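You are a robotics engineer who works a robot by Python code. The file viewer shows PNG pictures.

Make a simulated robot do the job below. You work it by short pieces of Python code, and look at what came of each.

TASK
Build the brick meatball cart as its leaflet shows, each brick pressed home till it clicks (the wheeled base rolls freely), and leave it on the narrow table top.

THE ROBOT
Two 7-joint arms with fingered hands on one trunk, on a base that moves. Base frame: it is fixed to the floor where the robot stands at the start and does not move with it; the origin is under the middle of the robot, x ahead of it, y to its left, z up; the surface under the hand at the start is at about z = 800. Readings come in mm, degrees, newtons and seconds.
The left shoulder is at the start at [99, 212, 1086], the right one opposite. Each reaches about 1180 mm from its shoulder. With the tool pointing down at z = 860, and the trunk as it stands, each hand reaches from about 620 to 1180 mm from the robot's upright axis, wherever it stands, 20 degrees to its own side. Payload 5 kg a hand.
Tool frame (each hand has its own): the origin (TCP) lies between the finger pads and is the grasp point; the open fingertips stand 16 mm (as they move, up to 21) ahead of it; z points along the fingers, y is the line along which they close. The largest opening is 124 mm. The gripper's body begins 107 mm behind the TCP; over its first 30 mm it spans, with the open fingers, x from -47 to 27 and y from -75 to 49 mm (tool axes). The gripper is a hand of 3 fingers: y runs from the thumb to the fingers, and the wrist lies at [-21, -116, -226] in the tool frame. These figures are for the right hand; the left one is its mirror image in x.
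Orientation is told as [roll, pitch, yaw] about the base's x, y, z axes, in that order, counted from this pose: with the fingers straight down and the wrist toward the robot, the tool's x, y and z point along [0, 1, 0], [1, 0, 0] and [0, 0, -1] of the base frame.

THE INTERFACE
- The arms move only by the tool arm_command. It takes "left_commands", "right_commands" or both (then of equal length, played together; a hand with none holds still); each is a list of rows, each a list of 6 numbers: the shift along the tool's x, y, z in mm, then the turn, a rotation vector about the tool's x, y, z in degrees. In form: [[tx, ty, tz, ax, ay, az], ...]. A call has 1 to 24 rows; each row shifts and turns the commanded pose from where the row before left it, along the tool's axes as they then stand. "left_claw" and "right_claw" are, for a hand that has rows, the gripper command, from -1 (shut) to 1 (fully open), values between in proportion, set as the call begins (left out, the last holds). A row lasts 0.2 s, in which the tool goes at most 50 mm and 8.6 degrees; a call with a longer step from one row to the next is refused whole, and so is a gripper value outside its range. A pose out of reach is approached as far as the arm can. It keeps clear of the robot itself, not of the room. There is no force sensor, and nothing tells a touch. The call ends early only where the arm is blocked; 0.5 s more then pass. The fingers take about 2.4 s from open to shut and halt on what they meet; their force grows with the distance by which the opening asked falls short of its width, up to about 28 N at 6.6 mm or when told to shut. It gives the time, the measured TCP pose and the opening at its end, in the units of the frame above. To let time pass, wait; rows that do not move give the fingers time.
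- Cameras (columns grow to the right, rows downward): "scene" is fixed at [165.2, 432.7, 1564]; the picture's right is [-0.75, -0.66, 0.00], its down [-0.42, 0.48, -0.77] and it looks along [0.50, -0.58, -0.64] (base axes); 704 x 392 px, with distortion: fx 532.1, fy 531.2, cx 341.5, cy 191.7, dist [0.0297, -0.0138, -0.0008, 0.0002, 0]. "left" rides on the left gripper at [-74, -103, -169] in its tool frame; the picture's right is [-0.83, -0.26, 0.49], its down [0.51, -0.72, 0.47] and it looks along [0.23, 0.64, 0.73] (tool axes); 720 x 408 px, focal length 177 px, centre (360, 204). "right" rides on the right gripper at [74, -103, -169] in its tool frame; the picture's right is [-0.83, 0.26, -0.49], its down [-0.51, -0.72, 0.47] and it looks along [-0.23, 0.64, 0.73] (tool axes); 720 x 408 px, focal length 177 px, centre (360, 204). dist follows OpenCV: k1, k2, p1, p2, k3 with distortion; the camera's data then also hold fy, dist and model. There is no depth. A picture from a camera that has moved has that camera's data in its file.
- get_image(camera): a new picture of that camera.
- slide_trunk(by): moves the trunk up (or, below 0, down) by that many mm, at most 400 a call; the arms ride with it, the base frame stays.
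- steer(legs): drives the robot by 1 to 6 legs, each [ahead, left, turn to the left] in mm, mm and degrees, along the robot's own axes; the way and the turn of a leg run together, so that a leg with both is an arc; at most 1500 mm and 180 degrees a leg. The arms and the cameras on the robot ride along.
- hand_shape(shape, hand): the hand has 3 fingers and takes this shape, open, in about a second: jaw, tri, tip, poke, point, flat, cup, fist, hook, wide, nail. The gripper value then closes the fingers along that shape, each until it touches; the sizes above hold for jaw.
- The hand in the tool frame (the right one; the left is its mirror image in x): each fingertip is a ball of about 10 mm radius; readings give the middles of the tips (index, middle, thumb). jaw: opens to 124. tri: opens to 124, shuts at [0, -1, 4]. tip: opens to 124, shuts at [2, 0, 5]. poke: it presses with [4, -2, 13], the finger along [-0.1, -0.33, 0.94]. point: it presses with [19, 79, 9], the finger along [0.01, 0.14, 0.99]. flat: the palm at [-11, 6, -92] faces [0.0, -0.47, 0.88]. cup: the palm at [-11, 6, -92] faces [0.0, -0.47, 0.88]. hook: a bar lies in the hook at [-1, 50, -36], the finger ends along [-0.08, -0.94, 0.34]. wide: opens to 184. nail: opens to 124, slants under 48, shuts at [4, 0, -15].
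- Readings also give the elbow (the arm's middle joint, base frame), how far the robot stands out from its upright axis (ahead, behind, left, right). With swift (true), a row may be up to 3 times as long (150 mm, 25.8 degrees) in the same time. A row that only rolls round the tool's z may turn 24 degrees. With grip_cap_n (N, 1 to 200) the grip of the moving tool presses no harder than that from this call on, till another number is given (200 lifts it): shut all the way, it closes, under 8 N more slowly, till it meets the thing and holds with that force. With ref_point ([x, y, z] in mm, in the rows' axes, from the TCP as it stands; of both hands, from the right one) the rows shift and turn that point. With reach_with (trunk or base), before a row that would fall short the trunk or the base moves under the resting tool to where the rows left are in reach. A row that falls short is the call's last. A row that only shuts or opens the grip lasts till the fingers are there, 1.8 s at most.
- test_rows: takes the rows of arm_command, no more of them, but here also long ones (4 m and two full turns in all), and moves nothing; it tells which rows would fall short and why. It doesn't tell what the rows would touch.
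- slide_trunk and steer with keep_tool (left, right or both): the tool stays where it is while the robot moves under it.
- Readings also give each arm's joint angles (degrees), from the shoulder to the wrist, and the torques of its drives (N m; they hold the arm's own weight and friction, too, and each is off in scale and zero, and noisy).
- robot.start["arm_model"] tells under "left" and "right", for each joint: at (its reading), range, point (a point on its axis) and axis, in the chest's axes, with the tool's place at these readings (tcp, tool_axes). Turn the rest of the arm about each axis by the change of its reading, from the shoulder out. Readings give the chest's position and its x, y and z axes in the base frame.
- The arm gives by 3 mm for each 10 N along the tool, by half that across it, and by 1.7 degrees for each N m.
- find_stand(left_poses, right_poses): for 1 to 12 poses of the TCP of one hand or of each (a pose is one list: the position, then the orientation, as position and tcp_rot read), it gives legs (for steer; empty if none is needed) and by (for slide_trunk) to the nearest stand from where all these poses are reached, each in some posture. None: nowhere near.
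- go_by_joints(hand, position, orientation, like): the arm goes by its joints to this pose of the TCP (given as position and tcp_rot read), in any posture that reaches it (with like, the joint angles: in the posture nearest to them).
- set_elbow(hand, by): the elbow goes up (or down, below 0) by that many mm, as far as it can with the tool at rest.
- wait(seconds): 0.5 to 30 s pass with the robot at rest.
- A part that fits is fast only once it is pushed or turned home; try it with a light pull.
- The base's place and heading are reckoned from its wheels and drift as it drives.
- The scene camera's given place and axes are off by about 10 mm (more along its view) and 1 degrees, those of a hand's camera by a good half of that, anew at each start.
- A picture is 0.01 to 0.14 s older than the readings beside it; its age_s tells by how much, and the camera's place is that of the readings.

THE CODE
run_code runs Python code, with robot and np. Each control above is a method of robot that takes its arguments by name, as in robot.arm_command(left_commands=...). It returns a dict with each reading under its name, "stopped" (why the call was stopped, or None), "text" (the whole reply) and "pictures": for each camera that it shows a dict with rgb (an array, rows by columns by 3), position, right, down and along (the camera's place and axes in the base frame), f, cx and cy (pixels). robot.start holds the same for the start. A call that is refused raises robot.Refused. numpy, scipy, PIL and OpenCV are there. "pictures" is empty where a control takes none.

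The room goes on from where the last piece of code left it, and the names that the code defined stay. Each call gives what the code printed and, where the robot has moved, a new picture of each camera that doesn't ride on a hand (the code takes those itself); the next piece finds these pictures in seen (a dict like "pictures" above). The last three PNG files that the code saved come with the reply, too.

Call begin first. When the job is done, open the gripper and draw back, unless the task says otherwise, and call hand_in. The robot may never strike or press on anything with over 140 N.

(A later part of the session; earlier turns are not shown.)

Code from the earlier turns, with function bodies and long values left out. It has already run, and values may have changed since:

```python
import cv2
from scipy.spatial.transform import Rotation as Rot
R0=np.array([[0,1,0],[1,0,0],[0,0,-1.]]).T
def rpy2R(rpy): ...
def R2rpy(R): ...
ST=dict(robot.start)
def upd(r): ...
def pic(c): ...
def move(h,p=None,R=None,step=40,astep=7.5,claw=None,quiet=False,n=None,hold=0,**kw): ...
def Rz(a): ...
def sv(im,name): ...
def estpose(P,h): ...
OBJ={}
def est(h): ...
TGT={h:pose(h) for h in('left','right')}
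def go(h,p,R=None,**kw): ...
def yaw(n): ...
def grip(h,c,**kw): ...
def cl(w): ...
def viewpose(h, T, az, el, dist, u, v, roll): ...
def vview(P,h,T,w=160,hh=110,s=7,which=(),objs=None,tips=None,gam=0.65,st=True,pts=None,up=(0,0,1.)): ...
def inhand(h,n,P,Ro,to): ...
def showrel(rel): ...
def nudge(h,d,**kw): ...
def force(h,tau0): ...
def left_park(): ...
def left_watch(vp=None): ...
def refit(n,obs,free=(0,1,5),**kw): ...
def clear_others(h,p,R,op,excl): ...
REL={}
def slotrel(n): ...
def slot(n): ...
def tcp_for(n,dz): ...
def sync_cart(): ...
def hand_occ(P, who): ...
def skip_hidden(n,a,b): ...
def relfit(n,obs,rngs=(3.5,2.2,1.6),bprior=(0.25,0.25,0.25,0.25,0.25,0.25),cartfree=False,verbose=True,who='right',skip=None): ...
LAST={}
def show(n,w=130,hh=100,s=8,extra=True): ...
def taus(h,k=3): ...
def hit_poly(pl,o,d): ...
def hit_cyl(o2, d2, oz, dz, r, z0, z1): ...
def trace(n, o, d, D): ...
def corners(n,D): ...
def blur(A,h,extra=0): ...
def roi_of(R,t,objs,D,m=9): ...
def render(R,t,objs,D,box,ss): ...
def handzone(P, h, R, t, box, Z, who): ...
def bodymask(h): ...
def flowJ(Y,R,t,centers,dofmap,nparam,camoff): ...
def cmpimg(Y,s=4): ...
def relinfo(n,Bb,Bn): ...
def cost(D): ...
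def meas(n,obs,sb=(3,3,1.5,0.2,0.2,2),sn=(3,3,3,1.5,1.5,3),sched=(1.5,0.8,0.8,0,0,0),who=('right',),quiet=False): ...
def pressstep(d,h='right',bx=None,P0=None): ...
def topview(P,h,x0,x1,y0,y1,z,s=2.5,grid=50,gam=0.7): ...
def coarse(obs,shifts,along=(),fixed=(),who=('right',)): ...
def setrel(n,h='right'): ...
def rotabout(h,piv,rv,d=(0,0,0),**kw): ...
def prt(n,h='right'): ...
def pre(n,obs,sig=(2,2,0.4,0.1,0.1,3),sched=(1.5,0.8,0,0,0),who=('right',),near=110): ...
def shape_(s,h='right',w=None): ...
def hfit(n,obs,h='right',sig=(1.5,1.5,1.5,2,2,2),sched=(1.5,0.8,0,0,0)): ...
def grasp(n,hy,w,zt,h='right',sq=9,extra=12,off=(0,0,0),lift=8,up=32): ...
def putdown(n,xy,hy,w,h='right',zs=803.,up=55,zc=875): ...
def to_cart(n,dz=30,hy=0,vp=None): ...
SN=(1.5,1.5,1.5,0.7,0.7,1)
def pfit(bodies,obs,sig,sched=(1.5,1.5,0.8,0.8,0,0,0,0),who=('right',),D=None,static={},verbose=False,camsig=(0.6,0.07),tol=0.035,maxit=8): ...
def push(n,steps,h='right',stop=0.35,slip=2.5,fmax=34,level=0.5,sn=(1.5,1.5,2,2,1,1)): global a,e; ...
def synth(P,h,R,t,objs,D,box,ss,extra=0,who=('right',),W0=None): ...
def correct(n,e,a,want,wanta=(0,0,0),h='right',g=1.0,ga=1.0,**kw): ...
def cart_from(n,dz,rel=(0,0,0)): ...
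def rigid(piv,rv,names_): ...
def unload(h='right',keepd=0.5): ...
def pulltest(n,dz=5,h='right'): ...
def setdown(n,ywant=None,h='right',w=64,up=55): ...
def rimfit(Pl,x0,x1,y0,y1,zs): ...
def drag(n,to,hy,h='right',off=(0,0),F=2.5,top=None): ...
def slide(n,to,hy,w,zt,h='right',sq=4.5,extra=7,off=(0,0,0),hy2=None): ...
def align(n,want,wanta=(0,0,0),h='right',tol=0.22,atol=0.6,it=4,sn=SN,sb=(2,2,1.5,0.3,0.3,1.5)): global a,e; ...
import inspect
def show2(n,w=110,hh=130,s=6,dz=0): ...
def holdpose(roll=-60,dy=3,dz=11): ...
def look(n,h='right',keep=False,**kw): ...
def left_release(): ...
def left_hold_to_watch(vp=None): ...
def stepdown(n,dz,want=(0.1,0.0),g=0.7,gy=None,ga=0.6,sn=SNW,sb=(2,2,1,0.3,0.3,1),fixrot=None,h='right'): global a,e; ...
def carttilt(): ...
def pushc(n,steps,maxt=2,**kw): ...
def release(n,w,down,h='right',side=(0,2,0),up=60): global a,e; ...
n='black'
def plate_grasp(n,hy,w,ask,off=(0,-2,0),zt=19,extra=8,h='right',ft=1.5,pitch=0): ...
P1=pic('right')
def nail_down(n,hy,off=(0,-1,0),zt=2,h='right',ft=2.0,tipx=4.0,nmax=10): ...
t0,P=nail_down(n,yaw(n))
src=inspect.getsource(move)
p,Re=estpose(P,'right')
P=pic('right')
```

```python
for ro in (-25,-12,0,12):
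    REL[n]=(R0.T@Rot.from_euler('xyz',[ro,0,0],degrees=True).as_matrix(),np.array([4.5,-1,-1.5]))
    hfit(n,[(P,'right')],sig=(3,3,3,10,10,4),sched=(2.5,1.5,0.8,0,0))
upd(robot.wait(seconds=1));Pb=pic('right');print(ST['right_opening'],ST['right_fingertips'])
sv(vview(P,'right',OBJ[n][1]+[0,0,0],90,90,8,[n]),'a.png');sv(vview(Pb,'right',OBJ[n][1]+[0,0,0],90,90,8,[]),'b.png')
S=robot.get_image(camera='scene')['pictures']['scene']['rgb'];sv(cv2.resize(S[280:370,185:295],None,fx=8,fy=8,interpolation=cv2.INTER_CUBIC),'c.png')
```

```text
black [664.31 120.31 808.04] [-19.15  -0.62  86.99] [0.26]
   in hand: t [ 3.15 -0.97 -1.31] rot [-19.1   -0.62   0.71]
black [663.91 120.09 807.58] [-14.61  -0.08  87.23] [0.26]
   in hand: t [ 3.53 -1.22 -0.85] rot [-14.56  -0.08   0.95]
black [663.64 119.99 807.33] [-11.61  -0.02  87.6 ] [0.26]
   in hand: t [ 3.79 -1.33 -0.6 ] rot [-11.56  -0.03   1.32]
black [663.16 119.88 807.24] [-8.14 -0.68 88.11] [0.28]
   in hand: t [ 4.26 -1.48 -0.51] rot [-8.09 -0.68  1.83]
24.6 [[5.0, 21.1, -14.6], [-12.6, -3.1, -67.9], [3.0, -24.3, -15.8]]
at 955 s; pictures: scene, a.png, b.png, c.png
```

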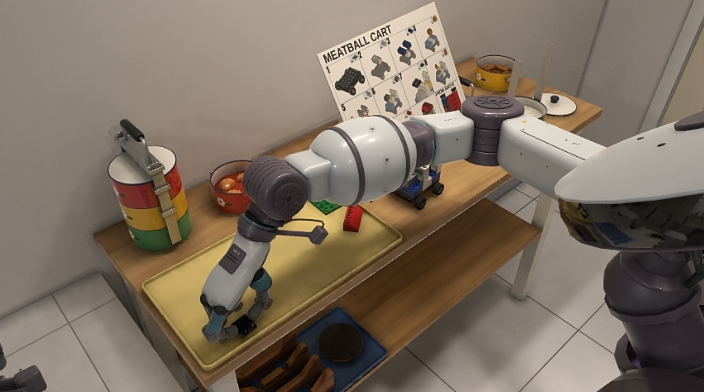

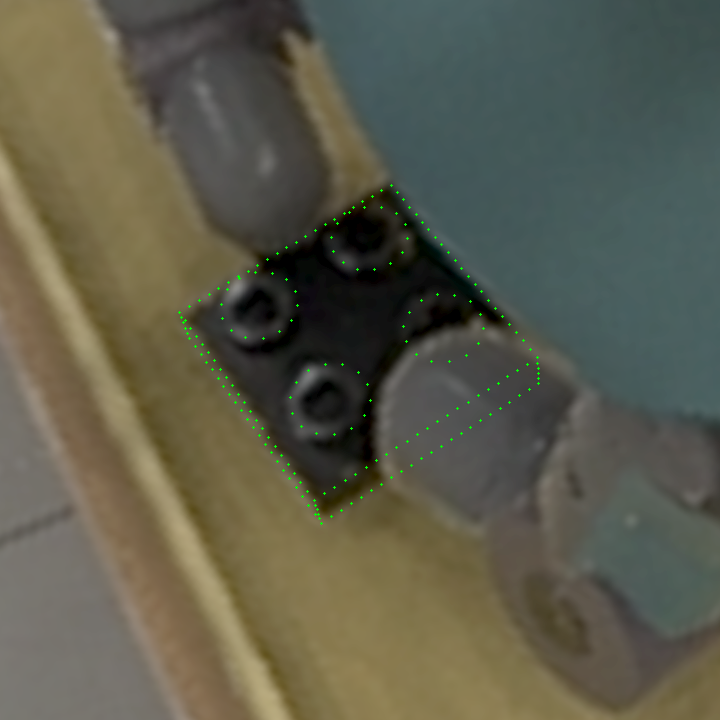

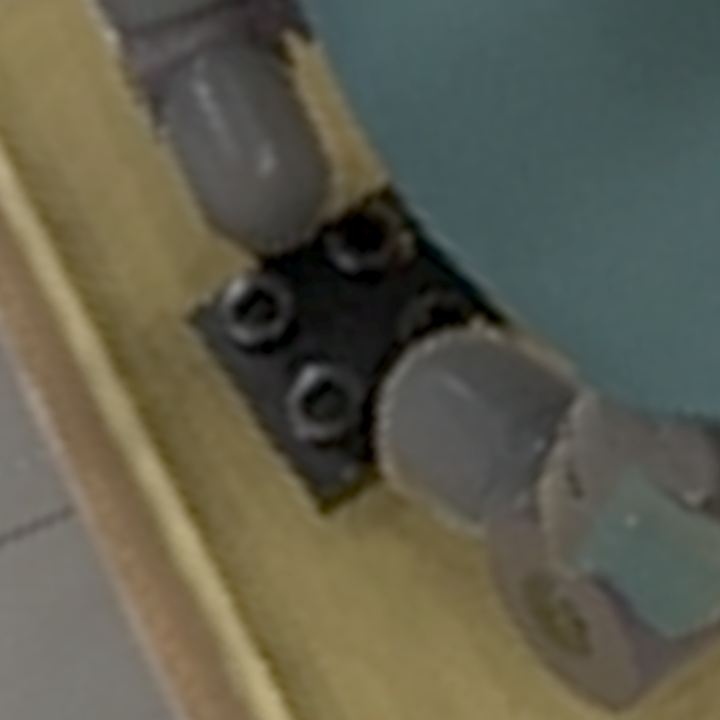

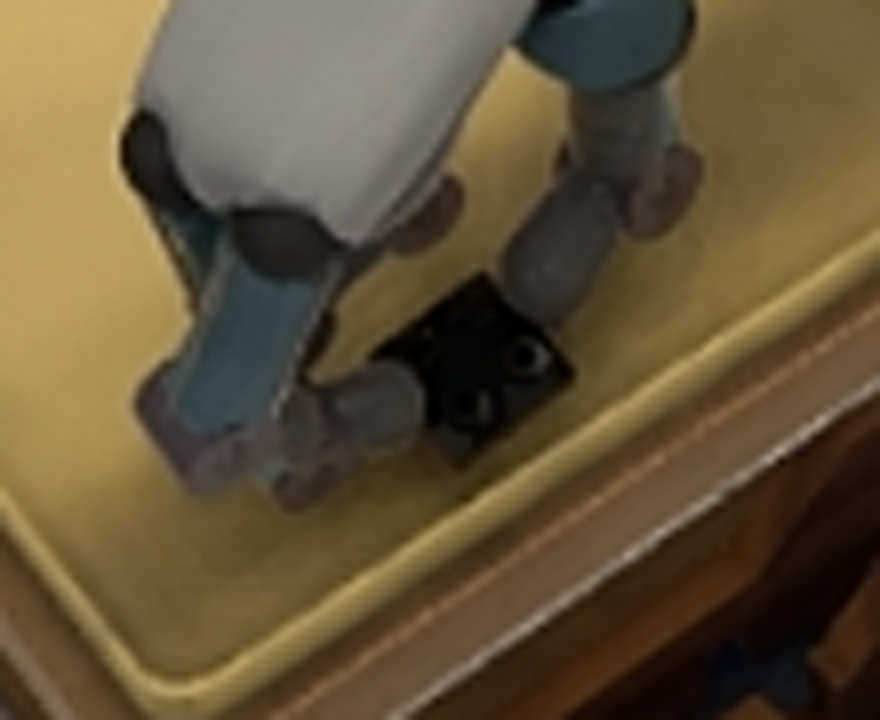

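```python
REL[n]=(R0.T@Rot.from_euler('xyz',[-14,0,1],degrees=True).as_matrix(),np.array([3.5,-1.2,-0.85]))
nudge('right',[0,0,8],step=3);upd(robot.wait(seconds=1.5));P=pic('right')
hfit(n,[(P,'right')],sig=(3,3,3,10,10,4),sched=(2.5,1.5,0.8,0,0));print(ST['right_opening'],ST['right_fingertips'])
sv(vview(P,'right',OBJ[n][1]+[0,0,0],90,90,8,[n]),'a.png')
def scenecrop(x0,x1,y0,y1,f='c.png',s=8):
    S=robot.get_image(camera='scene')['pictures']['scene']['rgb'];sv(cv2.resize(S[y0:y1,x0:x1],None,fx=s,fy=s,interpolation=cv2.INTER_CUBIC),f)
scenecrop(185,295,280,370)
```

```text
black [664.25 119.76 816.2 ] [-12.29   4.15  86.05] [0.34]
   in hand: t [ 3.92 -0.99 -1.82] rot [-12.2    4.17  -0.22]
24.6 [[5.0, 21.1, -14.6], [-12.6, -3.1, -67.9], [3.0, -24.3, -15.8]]
at 958 s; pictures: scene, a.png, c.png
```

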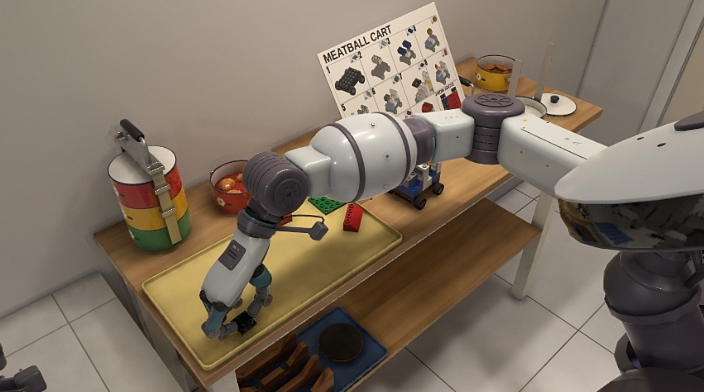

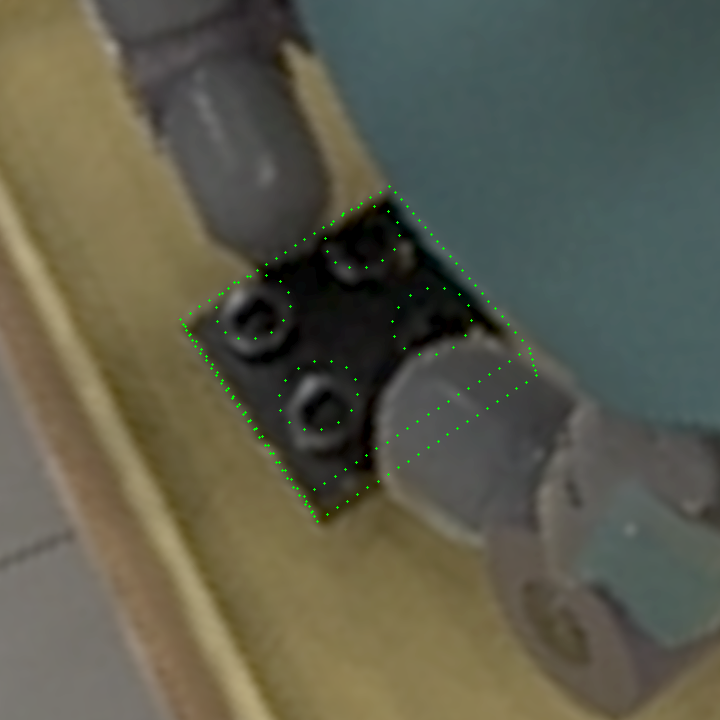

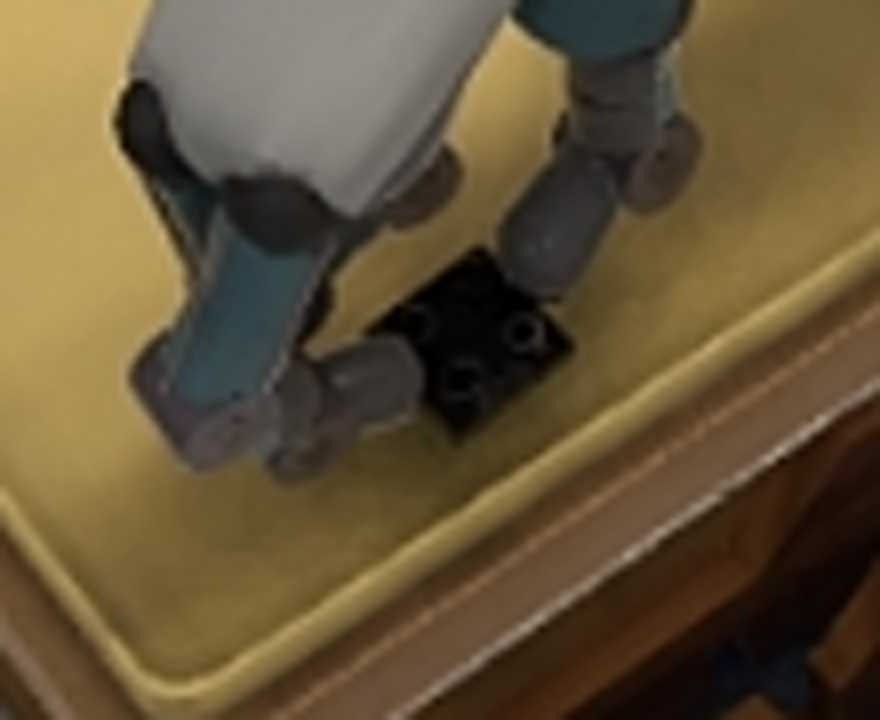

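```python
REL[n]=(R0.T@Rot.from_euler('xyz',[-14,0,1],degrees=True).as_matrix(),np.array([3.5,-1.2,-0.85]))
OBJ.pop(n)
go('right',[730,60,822],[0,0,45],step=12,astep=4,it=0,quiet=True)
go('right',[730,-60,822],[0,0,0],step=12,astep=4,it=0,quiet=True);upd(robot.wait(seconds=1.0))
P=pic('right');hfit(n,[(P,'right')],sig=(3,3,3,10,10,4),sched=(2.5,1.5,0.8,0,0));print(ST['right_opening'],ST['right_fingertips'])
sv(vview(P,'right',OBJ[n][1]+[0,0,0],90,90,8,[n]),'a.png');scenecrop(240,350,195,285)
```

```text
black [727.88 -57.7  820.99] [-15.02  -0.74   1.38] [0.15]
   in hand: t [ 3.32 -1.01 -0.57] rot [-14.81  -0.67   1.05]
24.6 [[5.0, 21.1, -14.6], [-12.6, -3.1, -67.9], [3.0, -24.3, -15.8]]
at 965 s; pictures: scene, a.png, c.png
```

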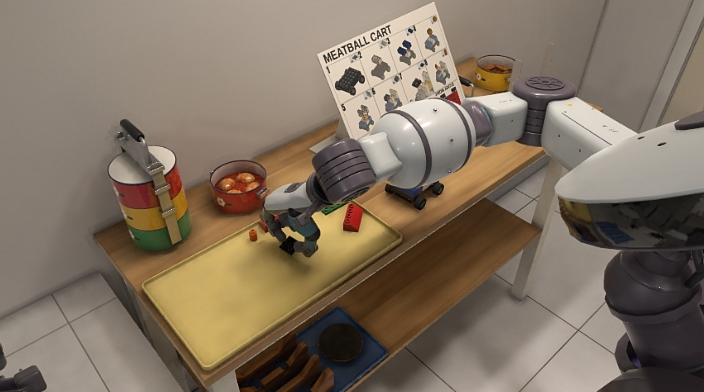

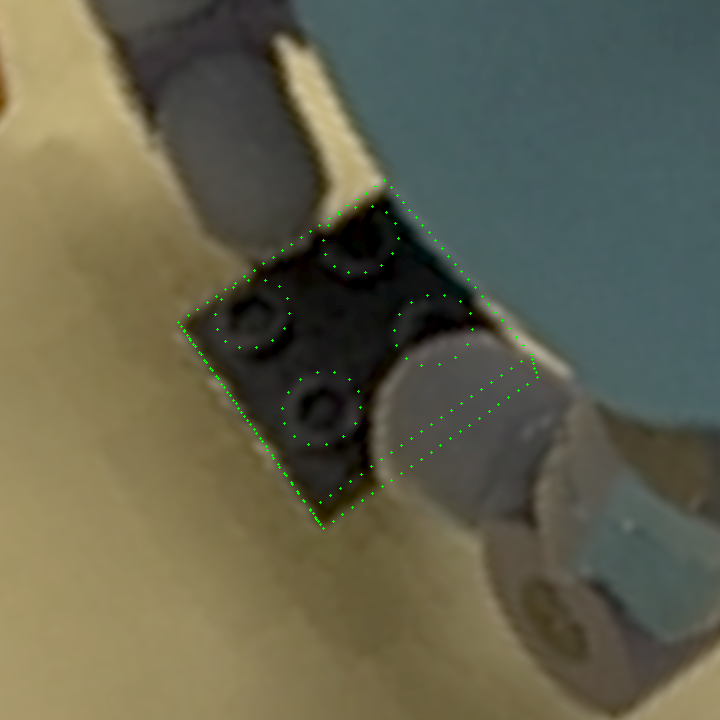

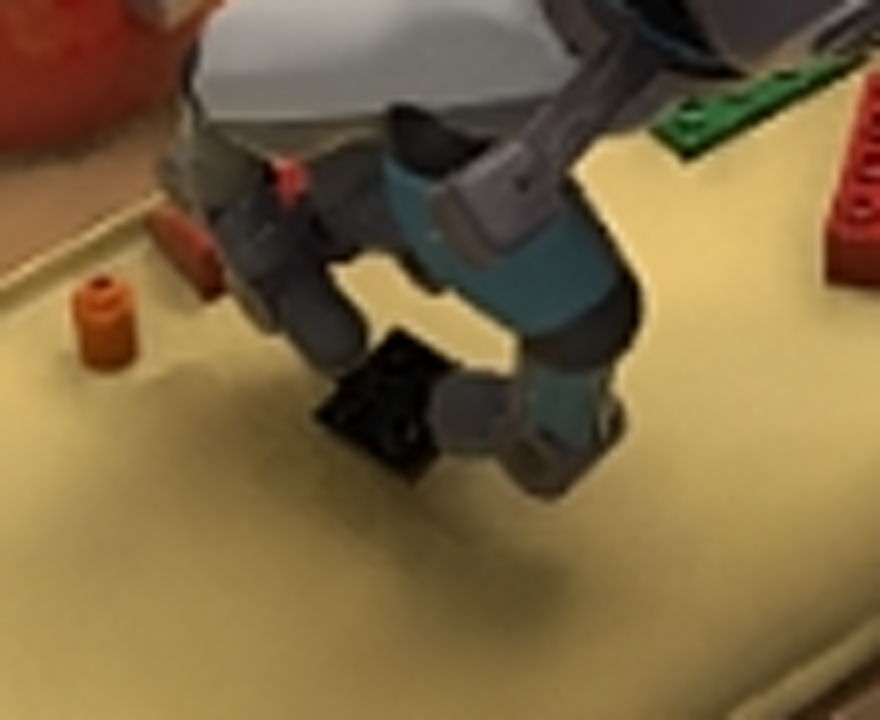

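```python
OBJ.pop(n)
Rs,ts=slot(n);R=rpy2R([0,0,yaw('base')+90]);p=ts+[0,8,22]-R@REL[n][1];print(p)
go('right',[720,-130,862],[0,0,0],step=15,it=0,quiet=True)
go('right',[690,-260,895],R,step=15,it=0,quiet=True)
go('right',p,R,step=12,it=1)
VP=viewpose('left',(655,-362,876),103,18,195,535,195,20)
left_watch()
e,a=look(n,'right',sn=(2,2,2,4,3,3),sb=(3,4,1,0.2,0.2,2),sched=(2.5,1.5,0.8,0,0));prt(n);show2(n,130,120,6,0)
```

```text
[ 658.08 -332.3   890.79]
right at [ 658.9  -332.84  889.17] [ 0.21 -0.09 -2.18] res [ 0.82 -0.54 -1.62] its 1 cmd-p [ 0.64 -1.25  0.68] open 24.8 q [115.  77. -74. 128.  61. -73.  56.]
left at [ 803.68 -278.13  902.19] [ -5.02 -48.94 -44.62] res [ 0.14 -0.22  0.8 ] its 0 cmd-p [0. 0. 0.] open 7.1 q [119.  21. -96. 101. -13. -32. 101.]
black off [ 0.98  8.52 21.35] rot [-14.17  -0.57   0.36] sd [0.13 0.18 0.09] | cart [ 654.85 -369.73  798.77] [ -0.13   0.05 -92.41] cost [0.64, 0.41]
      F [-0.7 -0.5  0. ] defl [-0.  -0.5 -0.6] op 23.7 inhand [ 3.6 -1.2  0. ] [-14.3  -0.9   0.2]
at 978 s; pictures: scene, a.png, b.png
```

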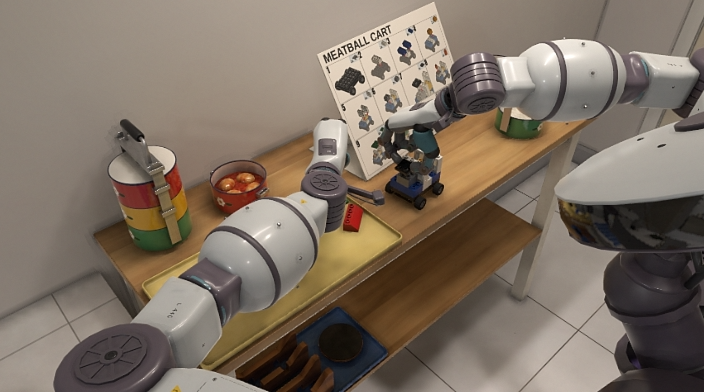

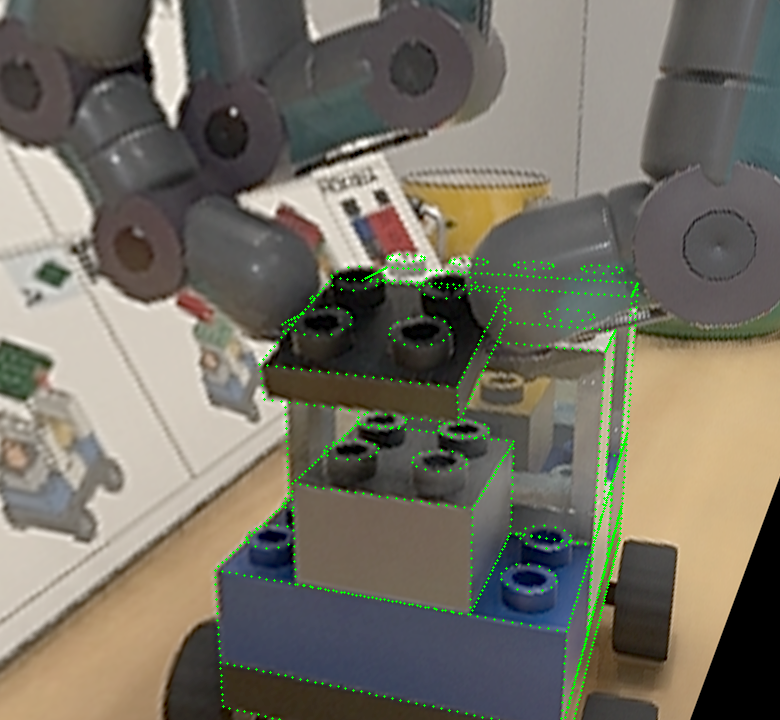

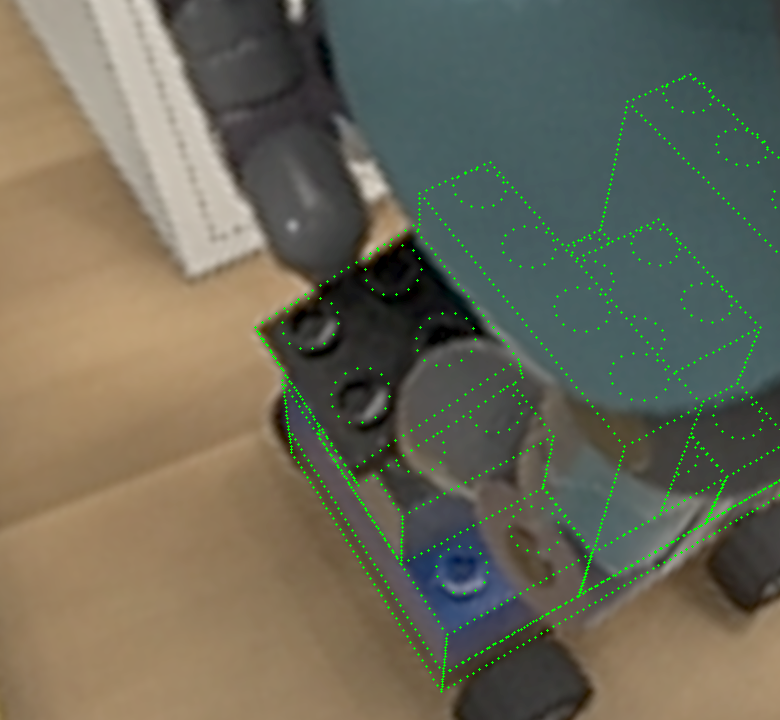

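```python
correct(n,e,a,(0.15,3,14),(-8,0,0),step=5)
e,a=look(n,'right',sn=SN,sb=(2,2,1,0.3,0.3,1),sched=(1.2,0.8,0));prt(n)
correct(n,e,a,(0.15,0.8,8),(-8,0,0),step=4)
e,a=look(n,'right',sn=SN,sb=(2,2,1,0.3,0.3,1),sched=(1.2,0.8,0));tau0=taus('right');prt(n);show2(n,110,100,7,8)
```

```text
black off [ 0.3   2.58 14.53] rot [-8.75  0.19 -0.44] sd [0.12 0.16 0.08] | cart [ 655.46 -369.72  799.17] [ -0.08   0.   -92.44] cost [0.74, 0.38]
      F [ 0.1 -0.6  0.5] defl [ 1.4 -1.  -0.1] op 23.7 inhand [ 4.  -1.8 -0.7] [-14.8  -0.8  -0.2]
black off [0.81 1.49 8.91] rot [-8.56  0.3  -0.32] sd [0.11 0.15 0.08] | cart [ 655.28 -369.68  799.51] [ -0.1   -0.03 -92.52] cost [0.8, 0.39]
      F [-0. -0. -0.] defl [ 1.8 -0.1  1.3] op 23.7 inhand [ 4.  -1.6 -0.6] [-15.3  -0.7  -0.2]
at 980 s; pictures: scene, a.png, b.png
```

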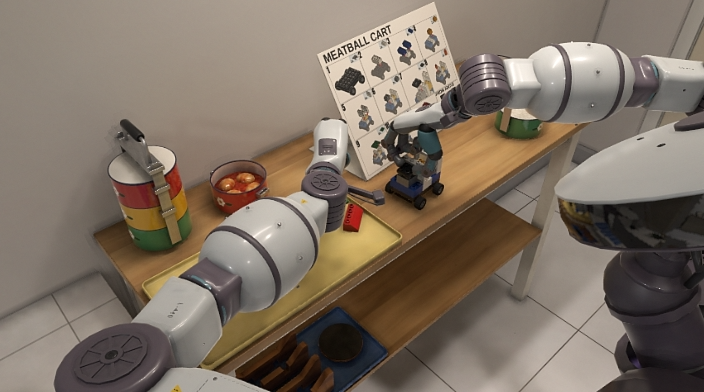

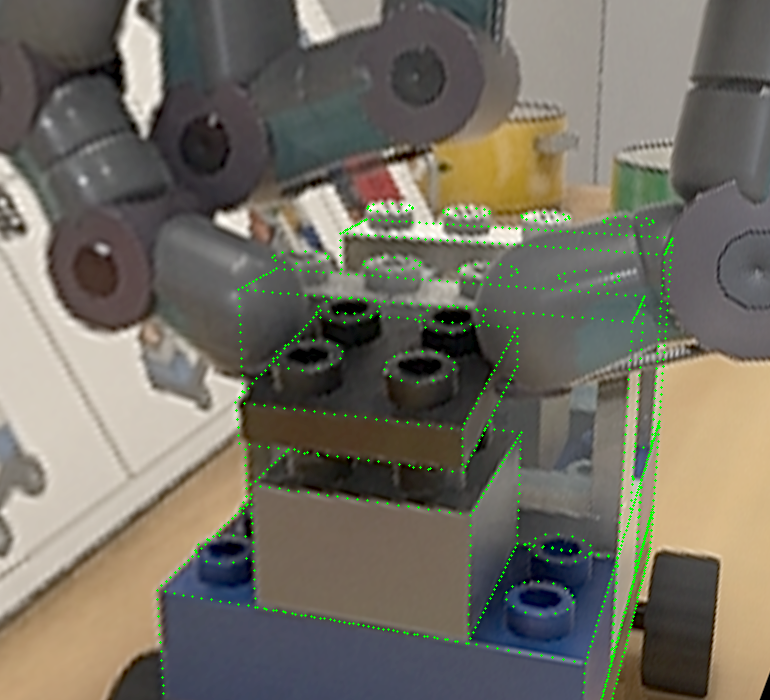

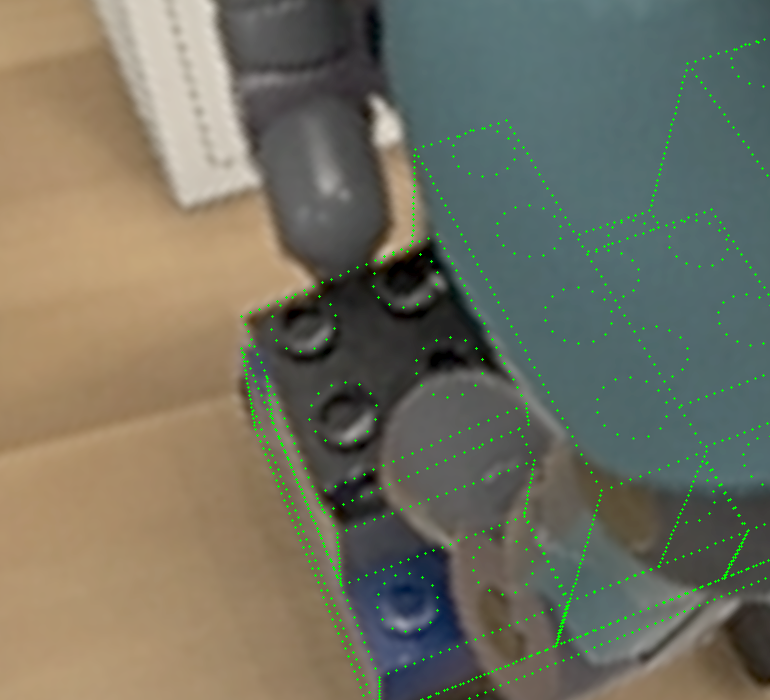

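```python
SNP=(1,1,1,2,1,0.7)
for dz in (1.8,1.2,1.0,1.0,1.0):
    stepdown(n,dz,want=(0.15,0.1),sn=SNP)
show2(n,110,100,7,8)
```

```text
black off [-0.66 -0.39  7.03] rot [-8.85  0.12  0.06] sd [0.11 0.16 0.08] | cart [ 655.22 -369.32  799.22] [ -0.09  -0.03 -92.43] cost [0.67, 0.4]
      F [-1.2 -0.3  1.2] defl [ 0.1 -0.4  0.9] op 23.7 inhand [ 3.7 -1.2 -0.1] [-15.6  -0.8  -0.2]
black off [ 1.   -0.48  4.89] rot [-7.75  0.16  0.44] sd [0.12 0.15 0.09] | cart [ 655.43 -369.34  799.2 ] [ -0.11  -0.   -92.48] cost [0.75, 0.38]
      F [-0.8 -0.3  1.1] defl [ 1.6 -0.7 -0. ] op 23.7 inhand [ 3.5 -1.2 -0.4] [-14.5  -0.7   0.1]
black off [0.22 0.84 4.79] rot [-7.93  0.36  0.31] sd [0.12 0.15 0.09] | cart [ 655.38 -369.5   799.29] [ -0.12   0.01 -92.44] cost [0.82, 0.39]
      F [-0.3 -0.1  1. ] defl [ 1.3 -0.4  1.2] op 23.7 inhand [ 3.9 -1.2 -0. ] [-14.6  -0.5  -0. ]
black off [ 0.16 -0.69  3.61] rot [-6.78 -0.29 -0.13] sd [0.12 0.16 0.1 ] | cart [ 655.36 -369.2   799.3 ] [ -0.01   0.03 -92.4 ] cost [0.76, 0.38]
      F [ 0.8 -0.2  1.5] defl [ 1.3 -0.9  0.8] op 23.7 inhand [ 3.6 -1.4 -0.5] [-13.4  -1.2   0.2]
black off [ 0.1  -0.69  3.24] rot [-2.48 -0.03 -0.1 ] sd [0.13 0.16 0.11] | cart [ 655.23 -368.44  799.44] [  0.     0.01 -92.17] cost [0.71, 0.4]
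      F [ 0.4 -0.3  2.9] defl [ 1.  -1.2  1.2] op 23.6 inhand [ 3.9 -1.5 -0.9] [-9.2 -0.7  0.4]
at 982 s; pictures: scene, a.png, b.png
```

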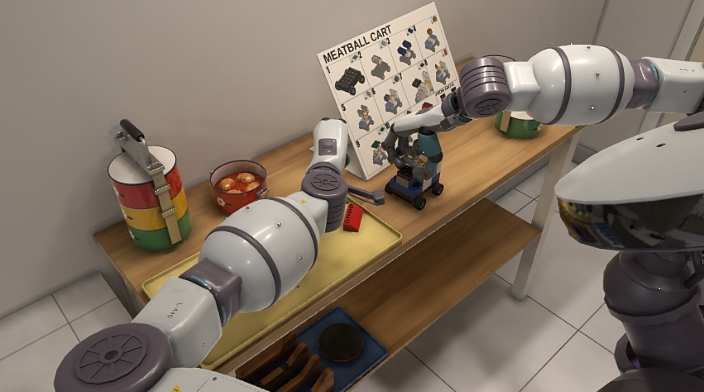

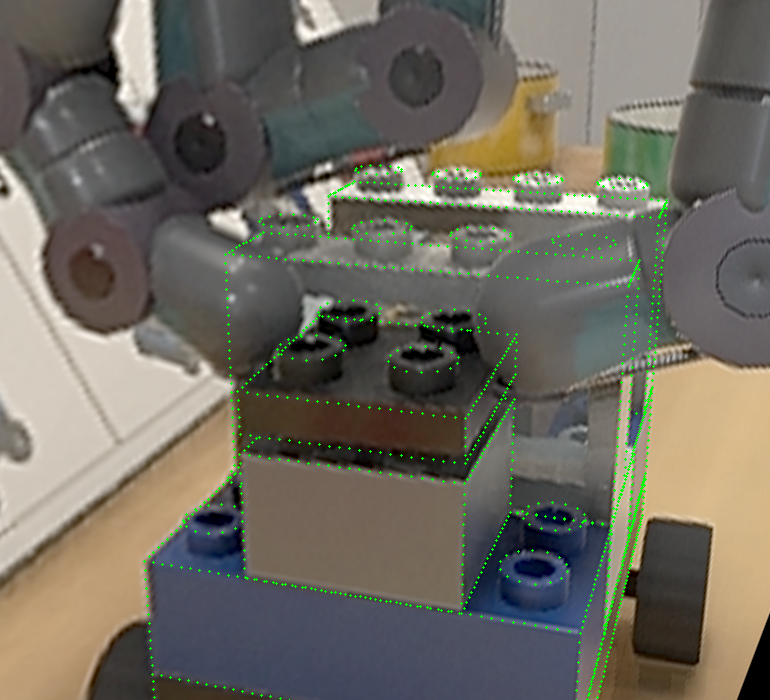

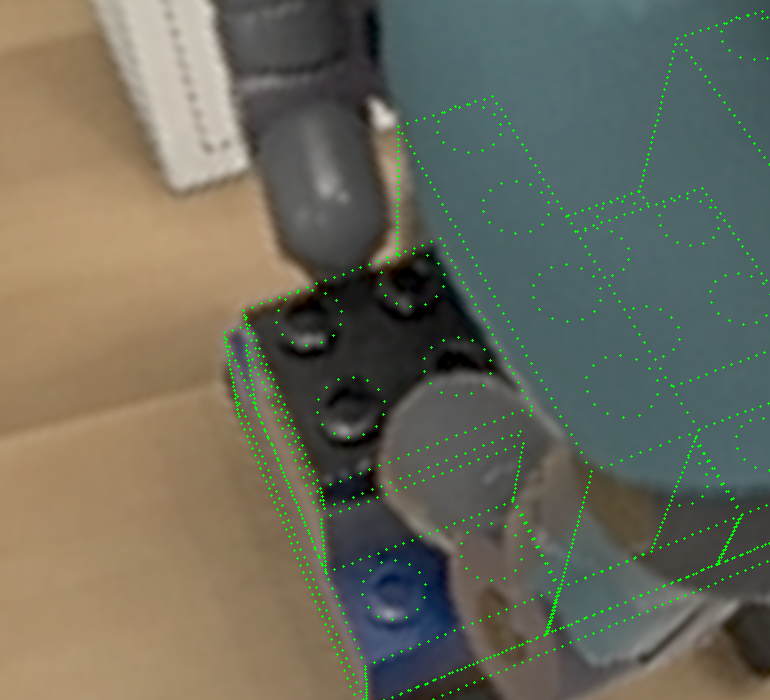

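```python
print(pushc(n,[1.5,1.5,1.5,1.5,1.5,1.5],level=0.0,fmax=16,stop=0.25,sn=(1,1,1.5,2,1,0.5)));show2(n,110,100,7,8)
```

```text
black off [ 0.36 -0.8   3.16] rot [-1.03  0.23 -0.07] sd [0.11 0.15 0.09] | cart [ 654.72 -368.3   799.18] [ -0.13   0.01 -91.59] cost [0.75, 0.39]
      F [-0.1 -0.7  3.1] defl [ 0.6 -1.4  1.9] op 23.8 inhand [ 3.9 -1.6 -1. ] [-7.7 -0.1  1. ]
black off [ 0.56 -1.64  2.72] rot [-0.25  0.1   0.29] sd [0.12 0.17 0.1 ] | cart [ 654.77 -367.81  799.39] [ -0.12   0.01 -91.61] cost [0.71, 0.4]
      F [-0.4 -0.4  5.3] defl [ 1.1 -0.6  3.3] op 24.3 inhand [ 3.1 -1.3 -1.3] [-7.  -0.2  1.4]
black off [ 0.54 -1.8   2.43] rot [ 0.76 -0.07  0.44] sd [0.12 0.17 0.1 ] | cart [ 654.74 -368.06  799.4 ] [ -0.13   0.06 -91.6 ] cost [0.74, 0.41]
      F [-1.   0.1  6.2] defl [ 0.8 -0.9  4.4] op 24.5 inhand [ 3.  -1.4 -1.5] [-5.9 -0.3  1.5]
black off [ 0.65 -1.95  1.95] rot [ 2.07 -0.9   0.35] sd [0.11 0.17 0.1 ] | cart [ 654.87 -367.25  799.5 ] [ -0.11   0.01 -91.54] cost [0.76, 0.41]
      F [-2.8 -0.  10. ] defl [1.4 0.3 5.2] op 24.7 inhand [ 2.9 -1.4 -1.7] [-4.7 -1.   1.5]
black off [ 0.57 -1.46  1.68] rot [ 4.39 -1.32  0.34] sd [0.12 0.15 0.1 ] | cart [ 654.7  -367.91  799.09] [ -0.15  -0.01 -91.54] cost [0.77, 0.38]
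      F [-1.3 -0.   9.4] defl [ 0.5 -0.9  6.1] op 24.8 inhand [ 3.5 -1.4 -1.5] [-2.3 -1.3  1.5]
black off [ 0.61 -1.39  1.64] rot [ 4.95 -1.57  0.35] sd [0.11 0.15 0.1 ] | cart [ 654.77 -368.12  799.17] [ -0.14   0.   -91.5 ] cost [0.76, 0.39]
      F [-1.5  0.1 12.5] defl [ 0.8 -1.   7.9] op 24.8 inhand [ 3.5 -1.3 -1.5] [-1.7 -1.5  1.5]
more
at 985 s; pictures: scene, a.png, b.png
```

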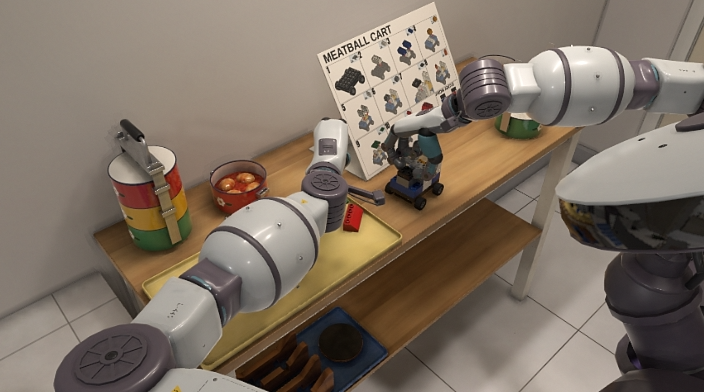

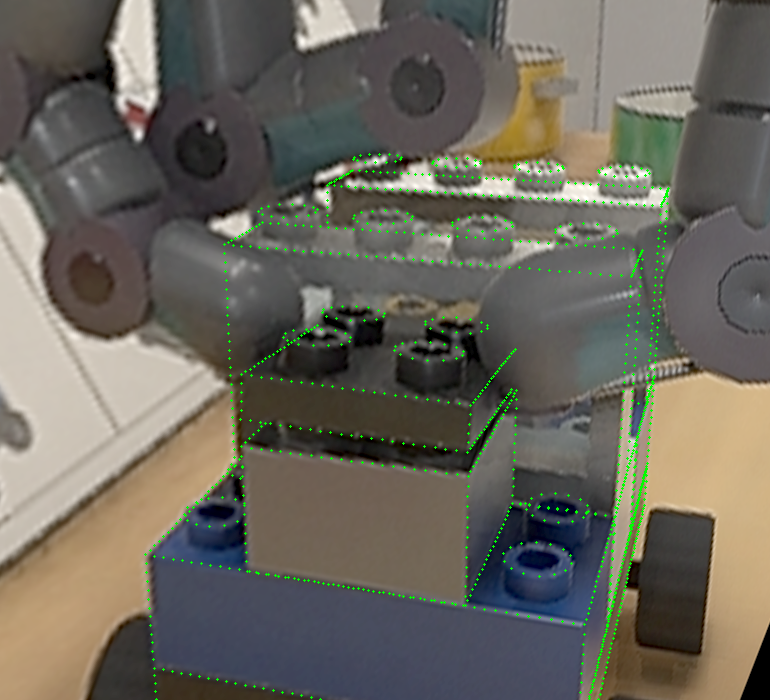

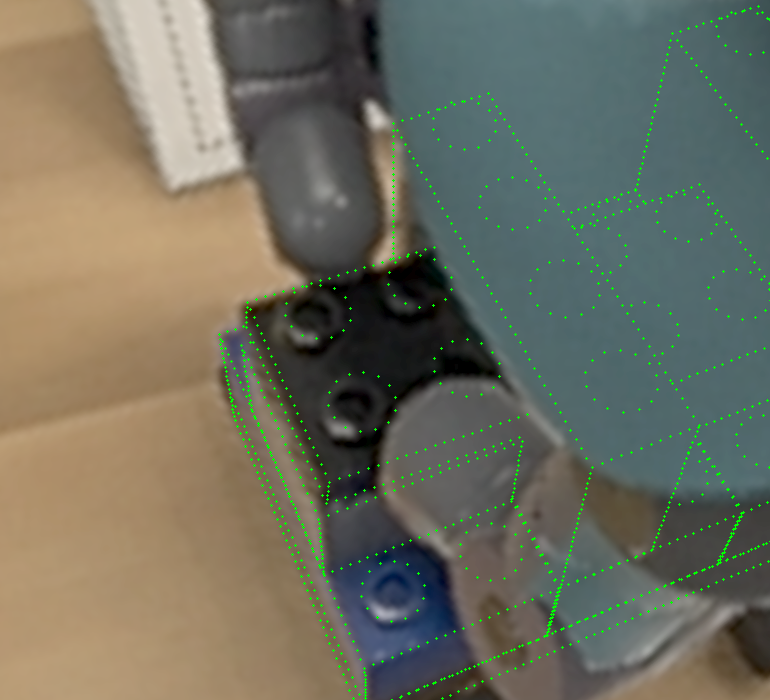

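```python
print(ST['right_fingertips'],ST['right_opening'],R2rpy(est('right')[1]))
sv(vview(LAST['left'],'left',OBJ[n][1]+[18,-20,22],60,45,14,[]),'a.png');scenecrop(370,460,125,215,s=9)
```

```text
[[5.3, 21.7, -15.3], [-12.6, -3.1, -67.9], [2.6, -25.2, -16.2]] 24.8 [ 6.74  0.35 -2.49]
at 985 s; pictures: a.png, c.png
```

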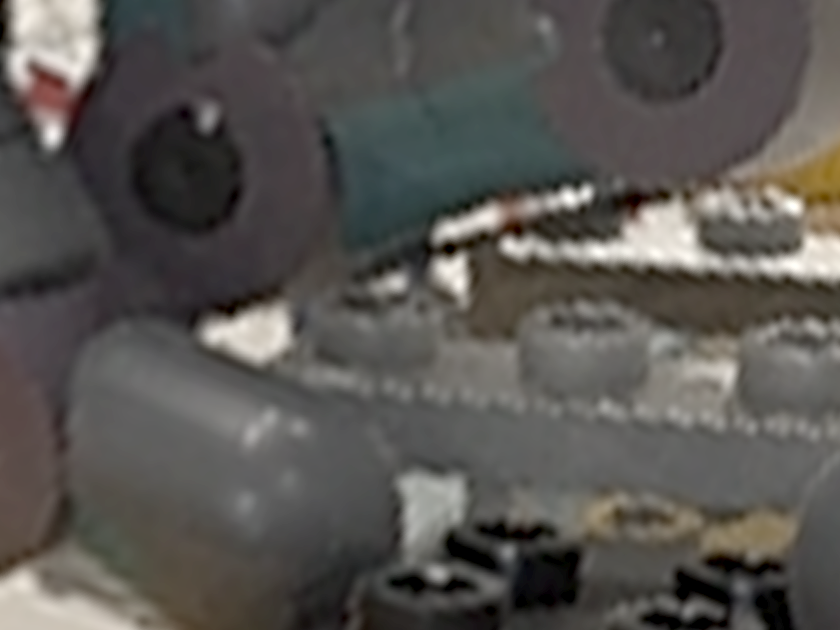

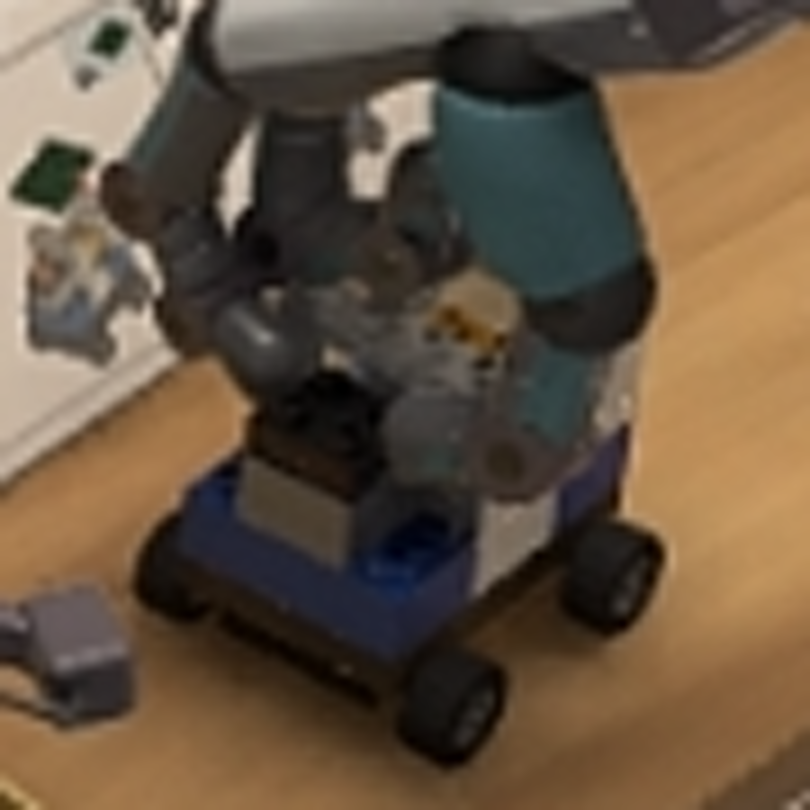

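```python
for i in range(2):
    rotabout('right',OBJ[n][1],[-3.5,0,0],[0,0,0])
    e,a=look(n,'right',keep=True,sn=(1,1,1.5,3,1,0.5),sb=(2,2,1.5,1.5,0.3,1.5),sched=(1.2,0.8,0));prt(n)
    if carttilt()>2: break
show2(n,110,100,7,8)
```

```text
black off [ 0.56 -1.52  1.32] rot [ 4.89 -1.94  0.43] sd [0.12 0.17 0.11] | cart [ 654.41 -367.57  799.08] [ -0.18   0.03 -91.59] cost [0.62, 0.4]
      F [-0.2 -0.  11.4] defl [0.2 0.  6.1] op 25.2 inhand [ 3.8 -1.2 -2.6] [ 1.4 -1.9  1.6]
black off [ 0.58 -1.07  1.45] rot [ 4.73 -2.26  0.47] sd [0.12 0.18 0.11] | cart [ 654.54 -367.76  799.08] [ -0.16  -0.   -91.59] cost [0.58, 0.4]
      F [-1.6  1.2  9.7] defl [ 0.3 -0.2  6.1] op 25.3 inhand [ 4.3 -0.8 -2.8] [ 4.8 -2.1  1.5]
at 987 s; pictures: scene, a.png, b.png
```

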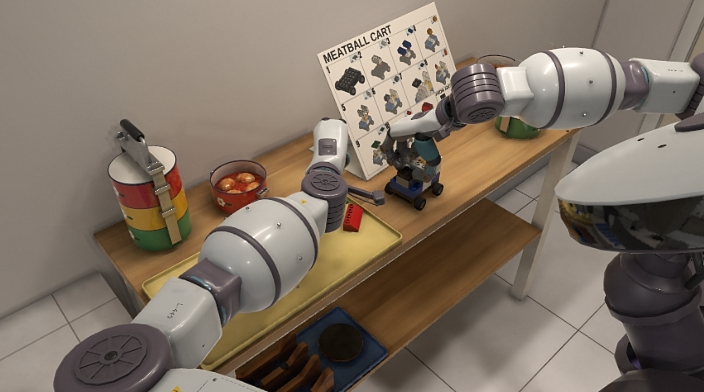

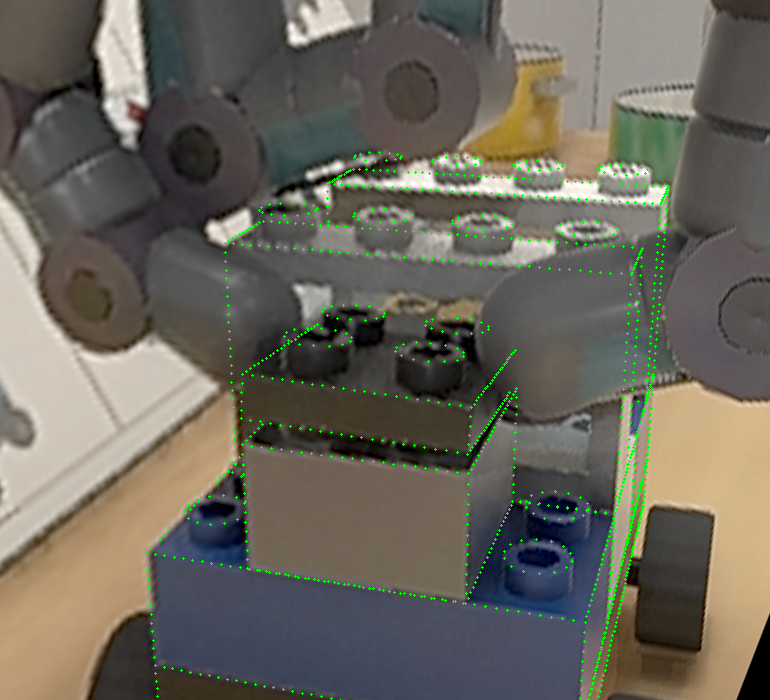

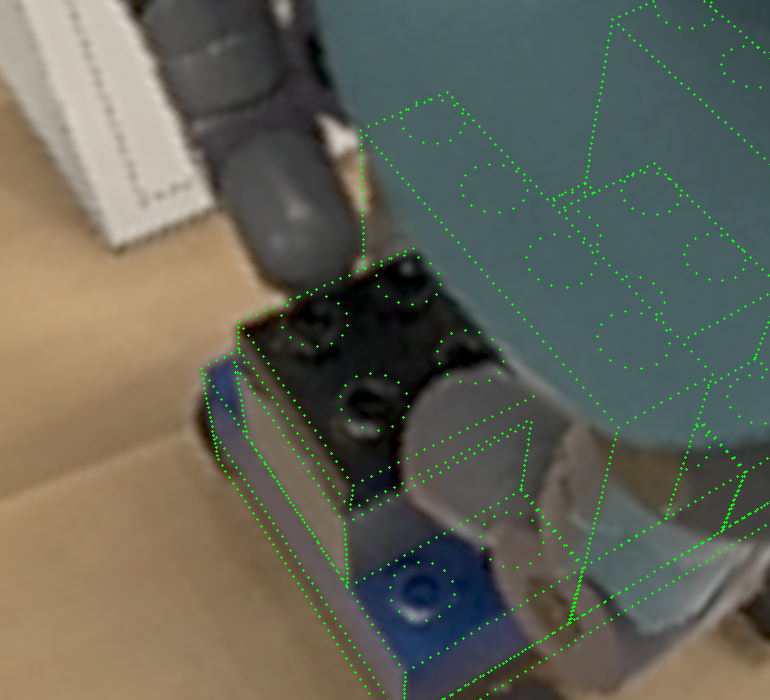

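```python
unload();grip('right',cl(42),grip_cap_n=200);nudge('right',[0,3,8],step=4);nudge('right',[0,0,50],step=10)
obs=[(pic('right'),'right'),(pic('left'),'left')];e,a=meas(n,obs,sn=(1.5,1.5,1.5,3,2,1),sb=(3,4,1,0.2,0.2,2),sched=(1.5,0.8,0,0));show2(n,70,60,11,3)
```

```text
right open 41.5 [[3.5, 31.1, -15.6], [-12.9, -5.0, -56.2], [3.2, -32.1, -15.6]]
black off [ 0.37 -0.71  1.58] rot [ 4.86 -1.73  0.34] sd [0.11 0.18 0.09] | cart [ 654.79 -368.39  799.05] [ -0.03  -0.03 -91.64] cost [0.51, 0.44]
at 992 s; pictures: scene, a.png, b.png
```

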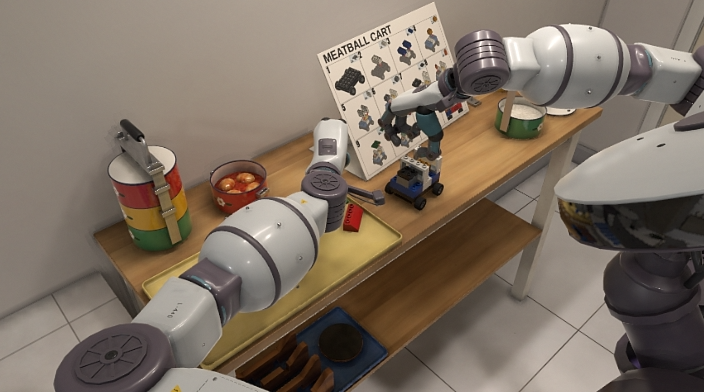

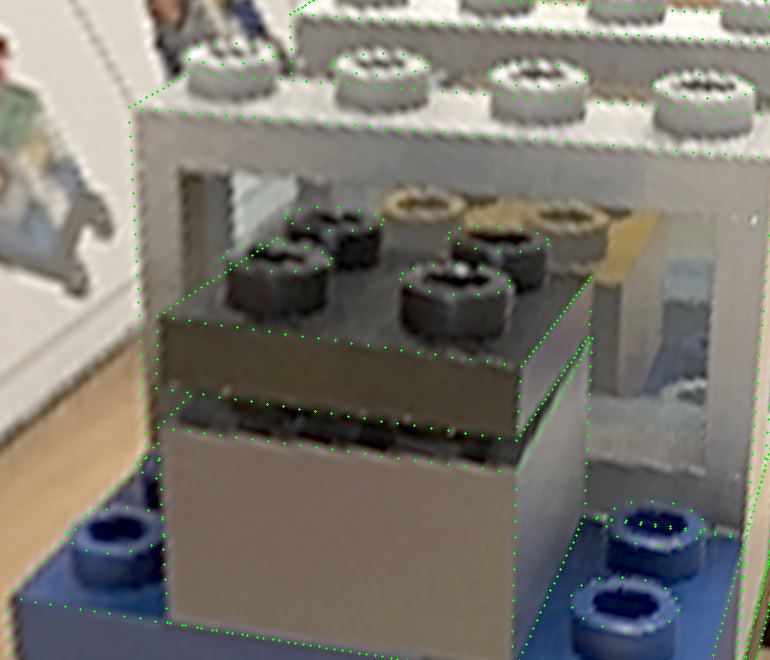

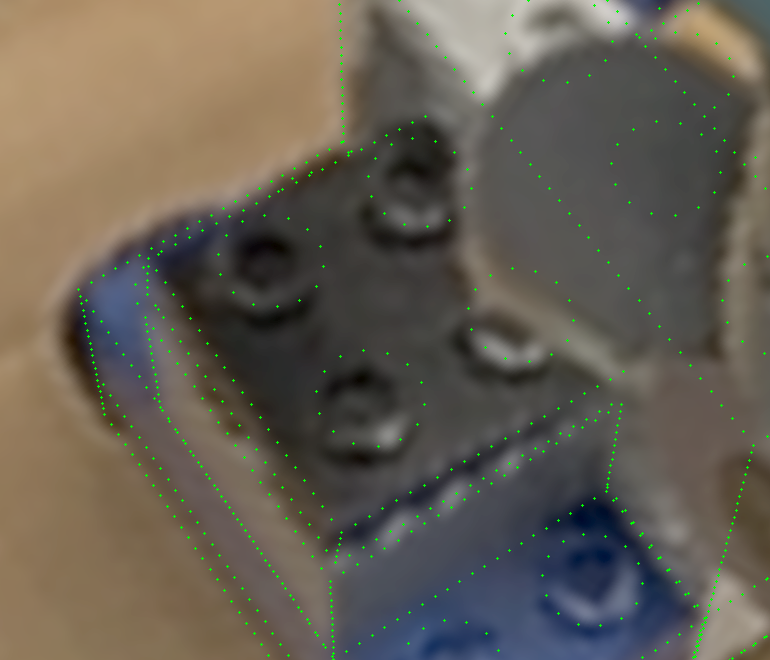

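```python
nudge('right',[-5,0,25],step=10)
print(clear_others('right',TGT['right'][0],TGT['right'][1],124,[]))
grip('right',1);shape_('tip','right',42)
Rs,ts=slot(n);R=rpy2R([0,0,yaw('base')+90]);c=OBJ[n][1]+R@np.array([2.0-1.2,0,0])
go('right',[c[0],c[1]+2,c[2]+45],R,step=12,it=2)
go('right',[c[0],c[1],c[2]+20],R,step=6,it=2)
e,a=look(n,'right',keep=True,sn=(1,1,1,1,1,0.5),sb=(2,2,1,0.3,0.3,1),sched=(0.8,0));tau0=taus('right')
grip('right',cl(27))
e,a=look(n,'right',keep=True,sn=(1,1,1,1,1,0.5),sb=(2,2,1,1,0.3,1),sched=(0.8,0));prt(n);print(ST['right_fingertips']);show2(n,110,100,7,8)
```

```text
{'table': 132.0, 'tiffin': 373.5, 'pot': 233.1, 'gpot': 291.5, 'leaf': 83.5, 'wall': 232.9, 'bricks': 53.6}
right open 118.1 [[0.1, 65.7, 5.4], [-12.9, -5.0, -56.2], [-0.4, -72.9, 1.8]]
tip 118.1 [[0.1, 65.7, 5.4], [-12.9, -5.0, -56.2], [-0.4, -72.9, 1.8]]
right open 42.6 [[0.4, 29.7, 5.4], [-12.9, -5.0, -56.2], [0.7, -32.5, 3.8]]
right at [ 656.47 -335.31  915.36] [-0.22 -0.21 -1.19] res [ 0.32 -1.03 -0.66] its 2 cmd-p [ 1.58 -0.7  -1.02] open 42.6 q [116.  77. -72. 128.  64. -75.  54.]
right at [ 656.06 -336.93  890.46] [ 0.08  0.09 -1.74] res [-0.08 -0.64 -0.56] its 2 cmd-p [ 0.65 -0.98 -0.37] open 42.6 q [114.  78. -73. 128.  61. -73.  55.]
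black off [ 0.37 -1.02  1.44] rot [ 4.73 -1.54  0.26] sd [0.11 0.18 0.1 ] | cart [ 654.89 -368.5   799.33] [ -0.07  -0.03 -91.6 ] cost [0.3, 0.41]
right open 27.2 [[2.2, 22.4, 5.4], [-12.6, -4.7, -56.9], [0.2, -25.4, 4.3]]
black off [ 0.46 -1.39  1.32] rot [ 4.67 -1.7   0.2 ] sd [0.11 0.19 0.1 ] | cart [ 654.61 -368.55  799.29] [ -0.1   -0.01 -90.8 ] cost [0.31, 0.36]
      F [-0.5 -0.8  0.4] defl [-0.1 -0.6 -0.6] op 27.2 inhand [-1.  -1.  19.7] [ 4.6 -1.6  1.1]
[[2.2, 22.4, 5.4], [-12.6, -4.7, -56.9], [0.2, -25.4, 4.3]]
at 1010 s; pictures: scene, a.png, b.png
```

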